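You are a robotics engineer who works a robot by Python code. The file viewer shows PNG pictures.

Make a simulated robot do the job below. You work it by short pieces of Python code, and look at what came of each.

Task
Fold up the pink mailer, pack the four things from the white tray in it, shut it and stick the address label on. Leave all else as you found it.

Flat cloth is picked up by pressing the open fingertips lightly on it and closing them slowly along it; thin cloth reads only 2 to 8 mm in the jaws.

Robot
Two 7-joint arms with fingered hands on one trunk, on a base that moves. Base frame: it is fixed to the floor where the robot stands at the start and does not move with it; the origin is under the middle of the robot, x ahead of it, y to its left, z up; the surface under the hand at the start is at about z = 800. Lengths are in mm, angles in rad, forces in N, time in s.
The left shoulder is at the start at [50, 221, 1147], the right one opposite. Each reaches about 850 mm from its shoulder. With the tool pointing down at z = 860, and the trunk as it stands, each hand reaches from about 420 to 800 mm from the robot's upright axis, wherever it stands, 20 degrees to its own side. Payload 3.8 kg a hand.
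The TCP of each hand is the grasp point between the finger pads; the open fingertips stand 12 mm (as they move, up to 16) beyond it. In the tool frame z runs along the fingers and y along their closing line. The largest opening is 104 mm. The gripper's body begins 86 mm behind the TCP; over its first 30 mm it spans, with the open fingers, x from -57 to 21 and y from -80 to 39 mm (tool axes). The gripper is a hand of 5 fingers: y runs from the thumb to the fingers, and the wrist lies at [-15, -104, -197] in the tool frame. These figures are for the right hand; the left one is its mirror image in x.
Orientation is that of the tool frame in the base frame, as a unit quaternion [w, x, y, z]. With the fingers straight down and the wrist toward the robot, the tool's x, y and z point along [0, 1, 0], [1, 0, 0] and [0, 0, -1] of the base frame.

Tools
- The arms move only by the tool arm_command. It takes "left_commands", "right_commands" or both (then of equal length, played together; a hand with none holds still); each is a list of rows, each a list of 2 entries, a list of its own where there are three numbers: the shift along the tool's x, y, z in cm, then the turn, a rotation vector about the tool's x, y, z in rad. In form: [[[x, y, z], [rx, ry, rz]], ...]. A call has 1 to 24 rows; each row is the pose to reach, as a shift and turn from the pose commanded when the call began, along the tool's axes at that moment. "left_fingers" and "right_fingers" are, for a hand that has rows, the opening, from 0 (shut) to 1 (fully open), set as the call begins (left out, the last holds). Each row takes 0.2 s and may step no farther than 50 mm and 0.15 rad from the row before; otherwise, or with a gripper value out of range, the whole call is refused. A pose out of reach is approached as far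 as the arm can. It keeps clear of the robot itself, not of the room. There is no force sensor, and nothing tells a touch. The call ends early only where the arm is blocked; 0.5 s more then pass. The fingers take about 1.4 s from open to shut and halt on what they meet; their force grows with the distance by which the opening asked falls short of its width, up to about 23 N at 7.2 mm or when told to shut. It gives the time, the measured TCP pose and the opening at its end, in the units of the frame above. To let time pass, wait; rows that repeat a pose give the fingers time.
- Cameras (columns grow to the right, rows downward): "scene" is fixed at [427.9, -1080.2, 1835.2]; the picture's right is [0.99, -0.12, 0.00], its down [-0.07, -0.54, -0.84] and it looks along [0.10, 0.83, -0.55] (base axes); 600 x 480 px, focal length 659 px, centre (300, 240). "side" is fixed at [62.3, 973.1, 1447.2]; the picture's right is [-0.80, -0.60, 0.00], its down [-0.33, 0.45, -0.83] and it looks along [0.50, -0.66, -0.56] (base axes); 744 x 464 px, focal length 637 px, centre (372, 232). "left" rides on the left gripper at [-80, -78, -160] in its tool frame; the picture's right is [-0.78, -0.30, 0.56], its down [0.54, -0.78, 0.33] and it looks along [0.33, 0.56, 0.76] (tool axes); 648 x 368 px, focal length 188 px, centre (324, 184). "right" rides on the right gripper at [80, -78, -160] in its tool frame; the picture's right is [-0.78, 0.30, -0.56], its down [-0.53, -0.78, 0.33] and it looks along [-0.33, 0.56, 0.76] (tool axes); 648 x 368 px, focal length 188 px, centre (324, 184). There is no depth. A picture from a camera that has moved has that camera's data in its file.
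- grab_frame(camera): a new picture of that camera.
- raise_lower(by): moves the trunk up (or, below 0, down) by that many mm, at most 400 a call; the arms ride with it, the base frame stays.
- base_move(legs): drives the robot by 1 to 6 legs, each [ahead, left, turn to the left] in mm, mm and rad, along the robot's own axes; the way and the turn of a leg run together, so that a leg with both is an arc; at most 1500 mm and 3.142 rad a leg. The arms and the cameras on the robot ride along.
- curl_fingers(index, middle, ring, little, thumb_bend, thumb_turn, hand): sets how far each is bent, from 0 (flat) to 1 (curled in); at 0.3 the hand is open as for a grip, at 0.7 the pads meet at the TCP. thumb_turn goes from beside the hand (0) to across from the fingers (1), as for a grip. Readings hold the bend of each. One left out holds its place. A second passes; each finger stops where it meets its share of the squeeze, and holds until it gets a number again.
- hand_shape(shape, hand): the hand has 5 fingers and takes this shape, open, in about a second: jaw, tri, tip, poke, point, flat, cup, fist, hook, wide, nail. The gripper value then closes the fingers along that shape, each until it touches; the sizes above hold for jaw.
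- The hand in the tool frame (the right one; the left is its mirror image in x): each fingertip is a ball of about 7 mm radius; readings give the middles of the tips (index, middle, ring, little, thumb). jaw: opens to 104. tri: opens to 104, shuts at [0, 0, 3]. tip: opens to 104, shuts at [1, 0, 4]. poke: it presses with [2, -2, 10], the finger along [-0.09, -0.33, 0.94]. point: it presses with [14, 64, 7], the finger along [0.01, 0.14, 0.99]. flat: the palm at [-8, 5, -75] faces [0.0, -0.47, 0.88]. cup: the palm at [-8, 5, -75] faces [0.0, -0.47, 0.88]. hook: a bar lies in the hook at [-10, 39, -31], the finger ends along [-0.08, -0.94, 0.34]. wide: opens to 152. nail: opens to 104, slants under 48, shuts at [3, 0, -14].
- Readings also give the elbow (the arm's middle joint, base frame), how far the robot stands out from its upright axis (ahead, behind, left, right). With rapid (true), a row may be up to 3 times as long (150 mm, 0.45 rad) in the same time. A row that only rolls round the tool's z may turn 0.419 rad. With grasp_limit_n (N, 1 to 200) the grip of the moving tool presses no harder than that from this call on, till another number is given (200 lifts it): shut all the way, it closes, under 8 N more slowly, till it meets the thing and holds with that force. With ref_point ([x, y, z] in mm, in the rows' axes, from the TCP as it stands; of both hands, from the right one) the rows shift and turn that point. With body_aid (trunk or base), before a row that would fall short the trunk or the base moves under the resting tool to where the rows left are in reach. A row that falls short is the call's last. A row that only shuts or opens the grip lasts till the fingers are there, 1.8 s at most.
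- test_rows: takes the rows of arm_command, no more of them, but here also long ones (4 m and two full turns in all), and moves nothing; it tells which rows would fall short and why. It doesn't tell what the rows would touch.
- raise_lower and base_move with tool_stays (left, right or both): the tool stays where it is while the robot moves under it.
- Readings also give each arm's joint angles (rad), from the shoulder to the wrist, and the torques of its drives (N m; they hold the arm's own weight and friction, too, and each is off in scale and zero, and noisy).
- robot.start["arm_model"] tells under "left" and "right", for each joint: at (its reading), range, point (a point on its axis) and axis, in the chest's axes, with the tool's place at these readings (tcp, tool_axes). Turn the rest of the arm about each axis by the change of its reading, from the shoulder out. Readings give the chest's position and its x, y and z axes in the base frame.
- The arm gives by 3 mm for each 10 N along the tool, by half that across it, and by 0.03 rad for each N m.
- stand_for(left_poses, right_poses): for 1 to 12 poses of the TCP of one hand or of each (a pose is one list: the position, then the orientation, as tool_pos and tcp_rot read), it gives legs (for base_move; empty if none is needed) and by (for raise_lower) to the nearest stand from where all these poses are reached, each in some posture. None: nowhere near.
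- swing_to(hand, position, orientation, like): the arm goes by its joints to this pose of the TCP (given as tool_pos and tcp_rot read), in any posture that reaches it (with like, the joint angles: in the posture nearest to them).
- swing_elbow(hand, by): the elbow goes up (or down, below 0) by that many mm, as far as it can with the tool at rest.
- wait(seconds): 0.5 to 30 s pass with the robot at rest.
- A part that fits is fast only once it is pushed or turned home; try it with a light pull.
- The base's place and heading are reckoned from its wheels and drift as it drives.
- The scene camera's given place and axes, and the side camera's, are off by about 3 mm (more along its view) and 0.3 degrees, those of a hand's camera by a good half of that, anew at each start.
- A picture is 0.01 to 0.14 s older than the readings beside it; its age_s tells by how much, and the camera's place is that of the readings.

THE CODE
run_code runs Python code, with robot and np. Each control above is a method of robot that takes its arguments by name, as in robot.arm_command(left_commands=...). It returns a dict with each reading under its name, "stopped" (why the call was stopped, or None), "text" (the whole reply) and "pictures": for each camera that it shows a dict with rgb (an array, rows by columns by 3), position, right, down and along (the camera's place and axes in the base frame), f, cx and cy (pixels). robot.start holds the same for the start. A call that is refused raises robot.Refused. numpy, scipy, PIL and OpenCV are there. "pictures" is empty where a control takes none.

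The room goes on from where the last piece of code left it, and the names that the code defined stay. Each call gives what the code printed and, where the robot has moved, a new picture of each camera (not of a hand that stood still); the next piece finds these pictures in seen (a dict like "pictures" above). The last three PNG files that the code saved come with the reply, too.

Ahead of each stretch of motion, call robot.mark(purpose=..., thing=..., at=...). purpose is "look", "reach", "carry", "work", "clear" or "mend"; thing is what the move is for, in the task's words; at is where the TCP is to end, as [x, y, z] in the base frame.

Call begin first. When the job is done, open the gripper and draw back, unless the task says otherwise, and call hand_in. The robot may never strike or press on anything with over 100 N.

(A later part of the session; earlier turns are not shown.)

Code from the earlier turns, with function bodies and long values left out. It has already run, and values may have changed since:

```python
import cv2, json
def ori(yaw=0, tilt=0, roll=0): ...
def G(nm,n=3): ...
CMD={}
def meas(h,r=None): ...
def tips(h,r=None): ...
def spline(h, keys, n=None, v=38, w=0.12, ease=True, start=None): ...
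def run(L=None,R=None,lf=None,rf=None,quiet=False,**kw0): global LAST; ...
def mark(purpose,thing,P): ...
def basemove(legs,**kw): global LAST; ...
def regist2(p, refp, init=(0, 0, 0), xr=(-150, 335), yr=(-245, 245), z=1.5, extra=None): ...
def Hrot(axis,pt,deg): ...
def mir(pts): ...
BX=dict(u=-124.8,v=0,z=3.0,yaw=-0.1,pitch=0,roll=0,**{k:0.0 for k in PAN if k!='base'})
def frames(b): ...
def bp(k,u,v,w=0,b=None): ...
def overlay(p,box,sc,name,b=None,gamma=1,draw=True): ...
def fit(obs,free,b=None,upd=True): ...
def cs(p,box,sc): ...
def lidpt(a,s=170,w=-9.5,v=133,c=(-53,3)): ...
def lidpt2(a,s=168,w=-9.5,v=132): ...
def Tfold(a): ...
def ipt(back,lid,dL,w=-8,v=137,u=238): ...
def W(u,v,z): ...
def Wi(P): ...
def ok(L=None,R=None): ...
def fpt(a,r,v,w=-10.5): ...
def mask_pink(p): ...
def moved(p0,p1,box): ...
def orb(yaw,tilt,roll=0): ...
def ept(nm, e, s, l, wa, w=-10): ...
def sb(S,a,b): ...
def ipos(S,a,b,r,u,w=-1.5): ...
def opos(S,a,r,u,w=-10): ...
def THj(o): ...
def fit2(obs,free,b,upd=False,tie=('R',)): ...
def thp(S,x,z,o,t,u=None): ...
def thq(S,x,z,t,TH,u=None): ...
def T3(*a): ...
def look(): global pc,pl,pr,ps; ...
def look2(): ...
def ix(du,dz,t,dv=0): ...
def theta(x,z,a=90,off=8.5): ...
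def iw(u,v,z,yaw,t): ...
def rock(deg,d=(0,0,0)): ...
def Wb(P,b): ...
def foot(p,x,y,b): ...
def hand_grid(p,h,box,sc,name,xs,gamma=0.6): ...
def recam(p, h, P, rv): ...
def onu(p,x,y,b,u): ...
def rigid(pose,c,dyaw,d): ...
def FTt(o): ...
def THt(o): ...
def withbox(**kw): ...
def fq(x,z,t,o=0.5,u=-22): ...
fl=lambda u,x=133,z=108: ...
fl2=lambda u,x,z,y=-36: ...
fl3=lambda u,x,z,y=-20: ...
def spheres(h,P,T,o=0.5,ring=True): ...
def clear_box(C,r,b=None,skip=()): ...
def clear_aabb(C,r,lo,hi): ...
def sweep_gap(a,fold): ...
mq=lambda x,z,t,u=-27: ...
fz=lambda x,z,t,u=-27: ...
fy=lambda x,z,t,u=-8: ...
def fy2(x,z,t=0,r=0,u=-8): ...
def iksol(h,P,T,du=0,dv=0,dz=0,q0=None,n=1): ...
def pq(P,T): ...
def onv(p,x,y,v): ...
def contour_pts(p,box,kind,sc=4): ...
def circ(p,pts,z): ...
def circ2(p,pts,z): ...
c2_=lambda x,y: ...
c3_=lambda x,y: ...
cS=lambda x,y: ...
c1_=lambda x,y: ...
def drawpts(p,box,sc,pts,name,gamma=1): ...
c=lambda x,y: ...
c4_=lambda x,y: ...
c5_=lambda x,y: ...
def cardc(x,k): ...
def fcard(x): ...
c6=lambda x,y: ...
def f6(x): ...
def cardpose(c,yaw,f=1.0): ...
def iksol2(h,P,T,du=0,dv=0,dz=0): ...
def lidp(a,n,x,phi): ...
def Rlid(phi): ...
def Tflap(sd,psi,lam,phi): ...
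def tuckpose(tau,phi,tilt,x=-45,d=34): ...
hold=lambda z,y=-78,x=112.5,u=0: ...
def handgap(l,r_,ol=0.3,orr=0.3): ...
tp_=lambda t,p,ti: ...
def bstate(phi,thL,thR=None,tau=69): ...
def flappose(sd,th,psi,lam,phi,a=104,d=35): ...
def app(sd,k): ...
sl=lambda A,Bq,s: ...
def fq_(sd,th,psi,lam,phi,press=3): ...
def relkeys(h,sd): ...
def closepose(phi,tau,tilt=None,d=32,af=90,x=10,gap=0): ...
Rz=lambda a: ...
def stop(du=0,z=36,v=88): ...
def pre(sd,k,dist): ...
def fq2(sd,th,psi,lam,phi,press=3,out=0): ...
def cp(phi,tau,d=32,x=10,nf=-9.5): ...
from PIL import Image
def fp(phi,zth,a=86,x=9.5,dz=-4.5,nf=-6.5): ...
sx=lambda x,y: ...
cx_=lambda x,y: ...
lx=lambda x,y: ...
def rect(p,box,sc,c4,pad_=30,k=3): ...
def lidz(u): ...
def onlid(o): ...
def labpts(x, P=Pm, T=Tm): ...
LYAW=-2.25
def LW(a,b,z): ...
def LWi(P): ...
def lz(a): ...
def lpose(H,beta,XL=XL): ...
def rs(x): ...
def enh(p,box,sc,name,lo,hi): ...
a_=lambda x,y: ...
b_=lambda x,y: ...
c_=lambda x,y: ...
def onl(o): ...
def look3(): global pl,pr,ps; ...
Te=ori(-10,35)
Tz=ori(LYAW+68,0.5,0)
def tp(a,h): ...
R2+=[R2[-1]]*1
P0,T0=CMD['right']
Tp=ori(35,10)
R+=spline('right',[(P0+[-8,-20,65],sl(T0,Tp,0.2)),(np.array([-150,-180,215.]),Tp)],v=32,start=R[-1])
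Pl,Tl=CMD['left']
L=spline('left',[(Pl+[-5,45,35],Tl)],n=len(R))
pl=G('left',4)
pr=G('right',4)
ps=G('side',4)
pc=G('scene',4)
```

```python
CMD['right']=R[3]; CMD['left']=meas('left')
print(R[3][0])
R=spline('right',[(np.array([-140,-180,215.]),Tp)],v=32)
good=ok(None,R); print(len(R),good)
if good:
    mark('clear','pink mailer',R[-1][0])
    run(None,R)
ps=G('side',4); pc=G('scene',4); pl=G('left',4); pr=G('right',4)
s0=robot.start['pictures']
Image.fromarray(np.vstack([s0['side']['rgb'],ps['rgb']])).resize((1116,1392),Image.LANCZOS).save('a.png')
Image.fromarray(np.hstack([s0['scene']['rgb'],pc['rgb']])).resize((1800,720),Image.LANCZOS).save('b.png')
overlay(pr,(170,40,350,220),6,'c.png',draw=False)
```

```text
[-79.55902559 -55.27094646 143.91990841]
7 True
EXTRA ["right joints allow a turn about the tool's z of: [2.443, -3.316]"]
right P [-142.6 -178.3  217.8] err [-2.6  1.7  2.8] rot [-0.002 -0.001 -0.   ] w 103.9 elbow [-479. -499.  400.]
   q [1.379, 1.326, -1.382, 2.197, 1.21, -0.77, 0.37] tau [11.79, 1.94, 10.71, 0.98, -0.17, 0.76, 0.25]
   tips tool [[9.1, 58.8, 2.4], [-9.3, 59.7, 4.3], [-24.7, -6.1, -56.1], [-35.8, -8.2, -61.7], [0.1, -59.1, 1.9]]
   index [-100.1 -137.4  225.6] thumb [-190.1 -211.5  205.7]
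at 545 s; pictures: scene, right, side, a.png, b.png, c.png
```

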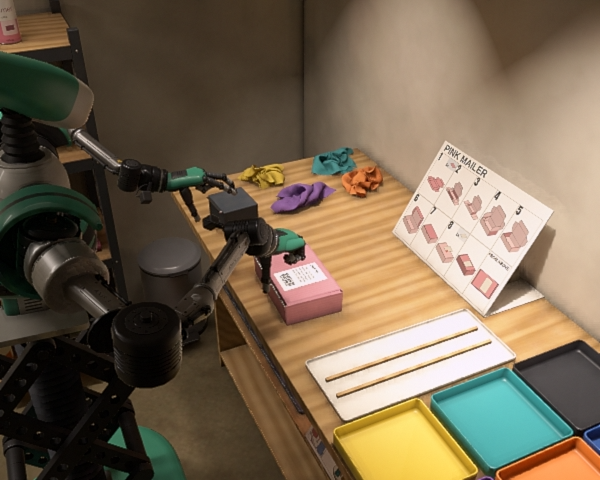

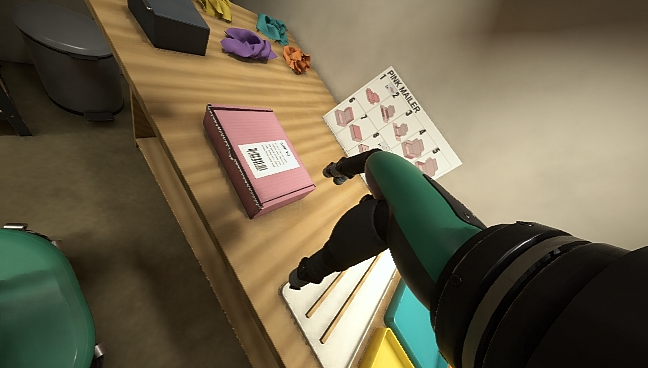

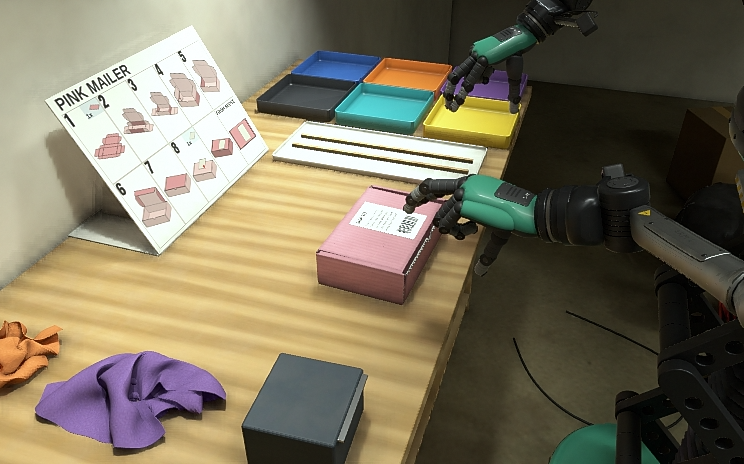

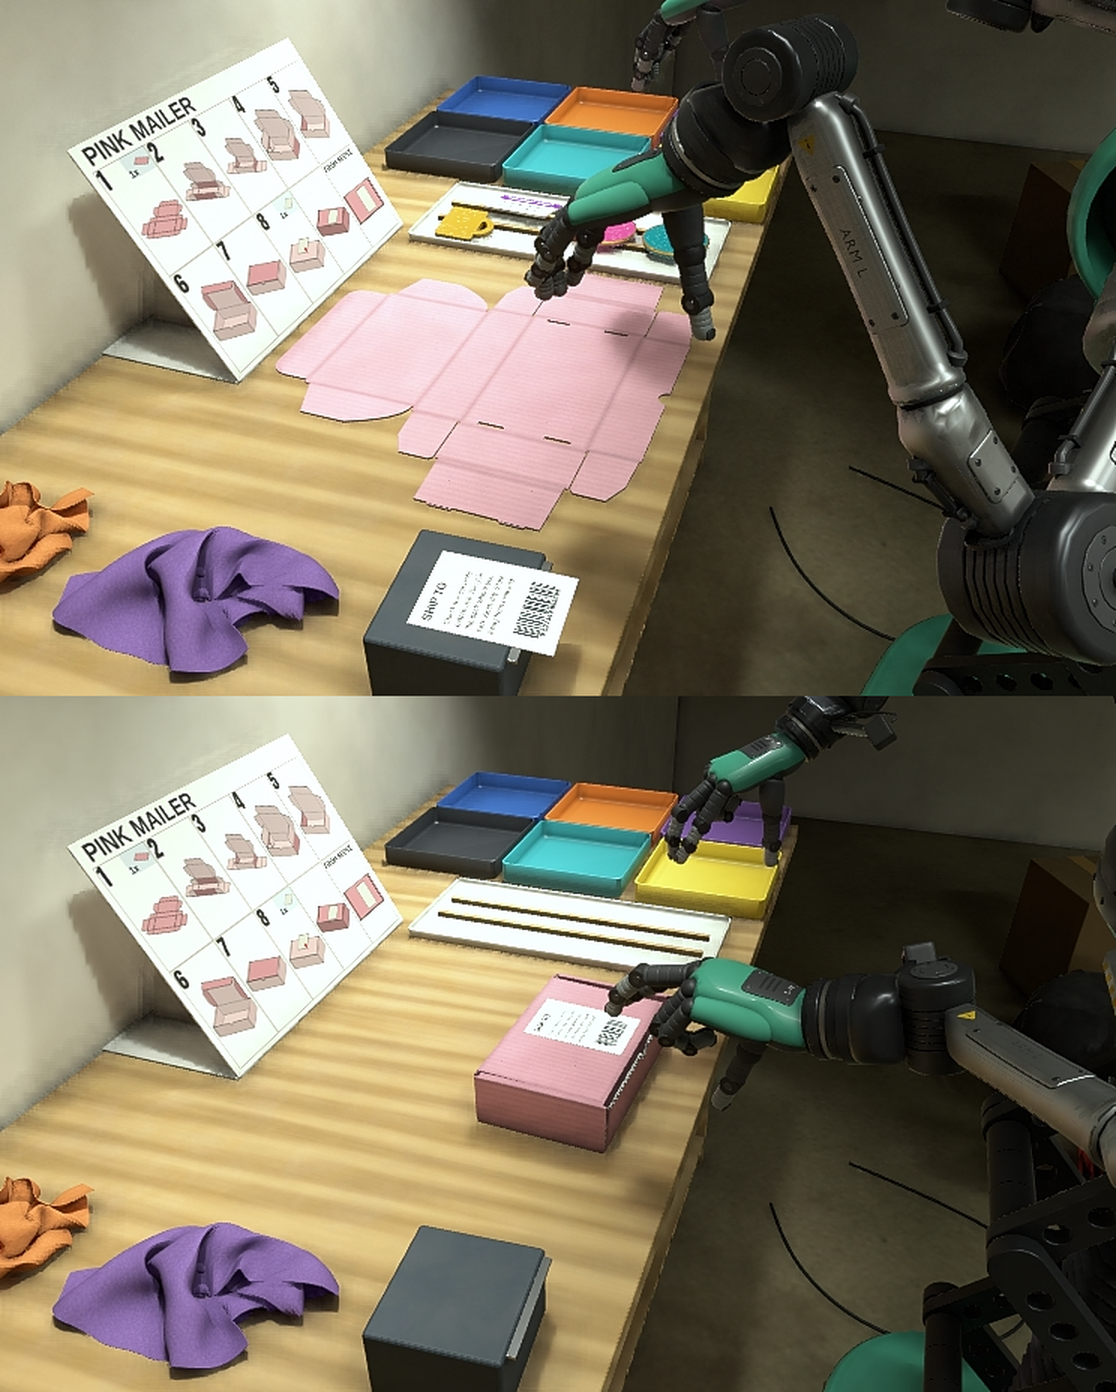

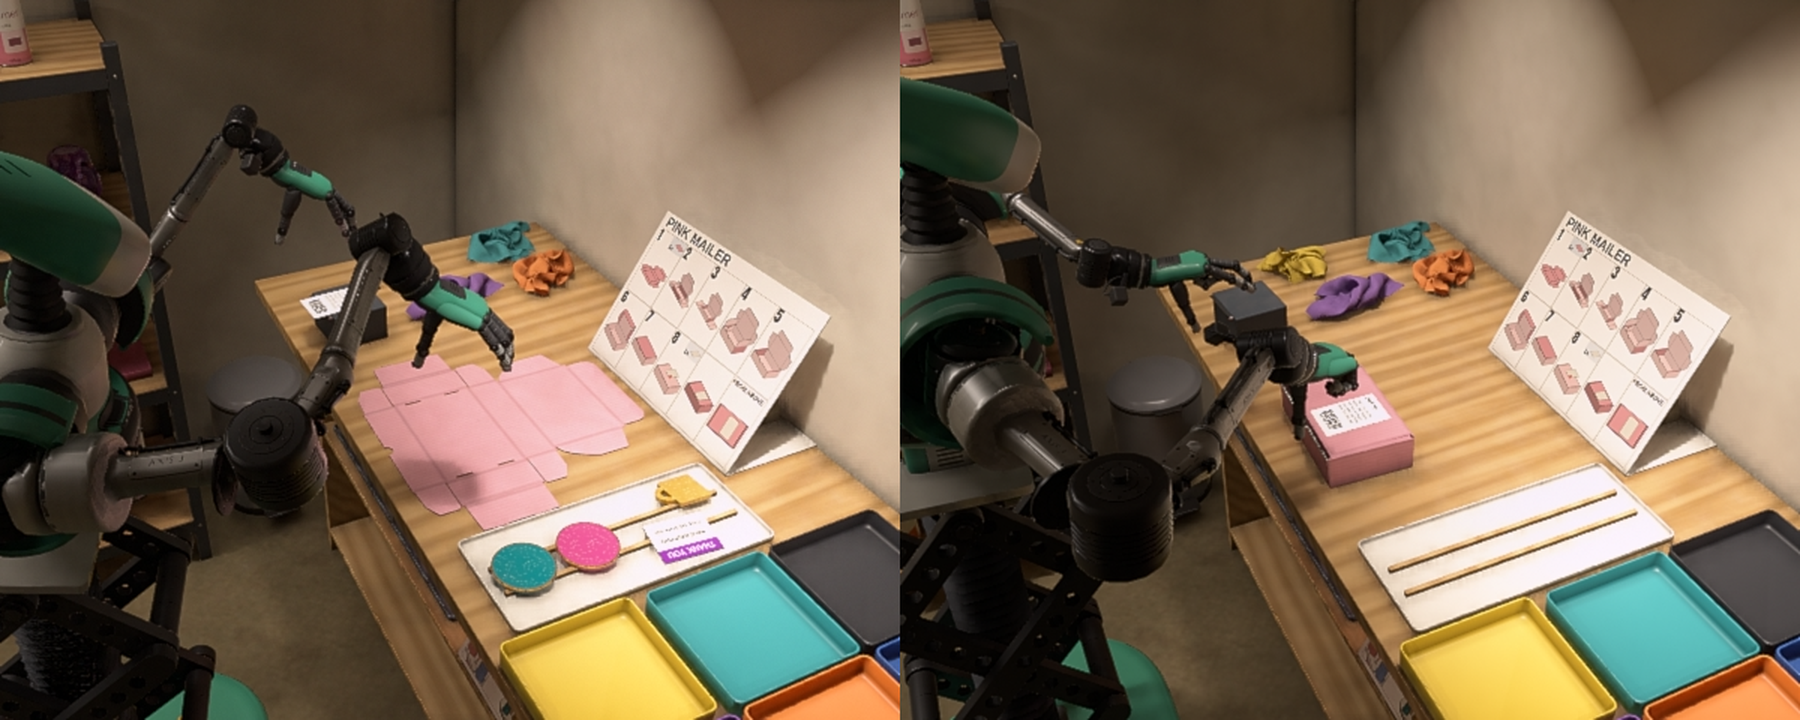

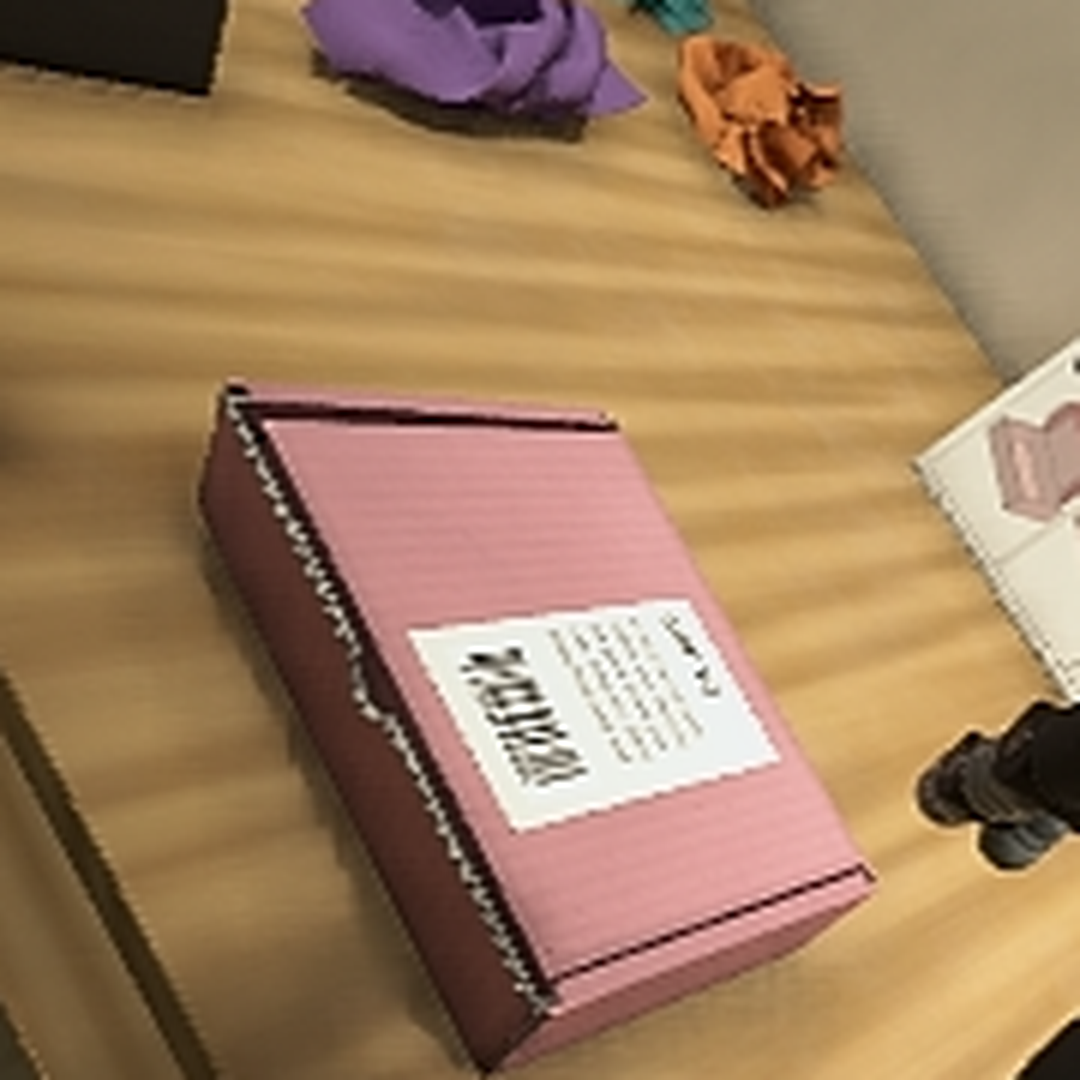

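```python
src=np.float32([(262,421),(617,433),(862,864),(551,979)]); dst=np.float32([(-69,105),(69,105),(69,-105),(-69,-105)])
H=cv2.getPerspectiveTransform(src,dst)
Q=cv2.perspectiveTransform(np.float32([[(407,632),(690,598),(781,759),(514,832)]]),H)[0]
d=(Q[1]+Q[2]-Q[0]-Q[3])/2
print(np.round(Q,1),'centre',np.round(Q.mean(0),1),'skew deg',round(float(np.degrees(np.arctan2(d[1],d[0]))),1))
```

```text
[[-58.   20.4]
 [ 58.9  22.5]
 [ 58.9 -53.9]
 [-57.3 -56. ]] centre [  0.6 -16.8] skew deg 1.0
at 545 s; pictures: none, as the robot has not moved
```

Request:
hand_in()

```text
Handed in.
```

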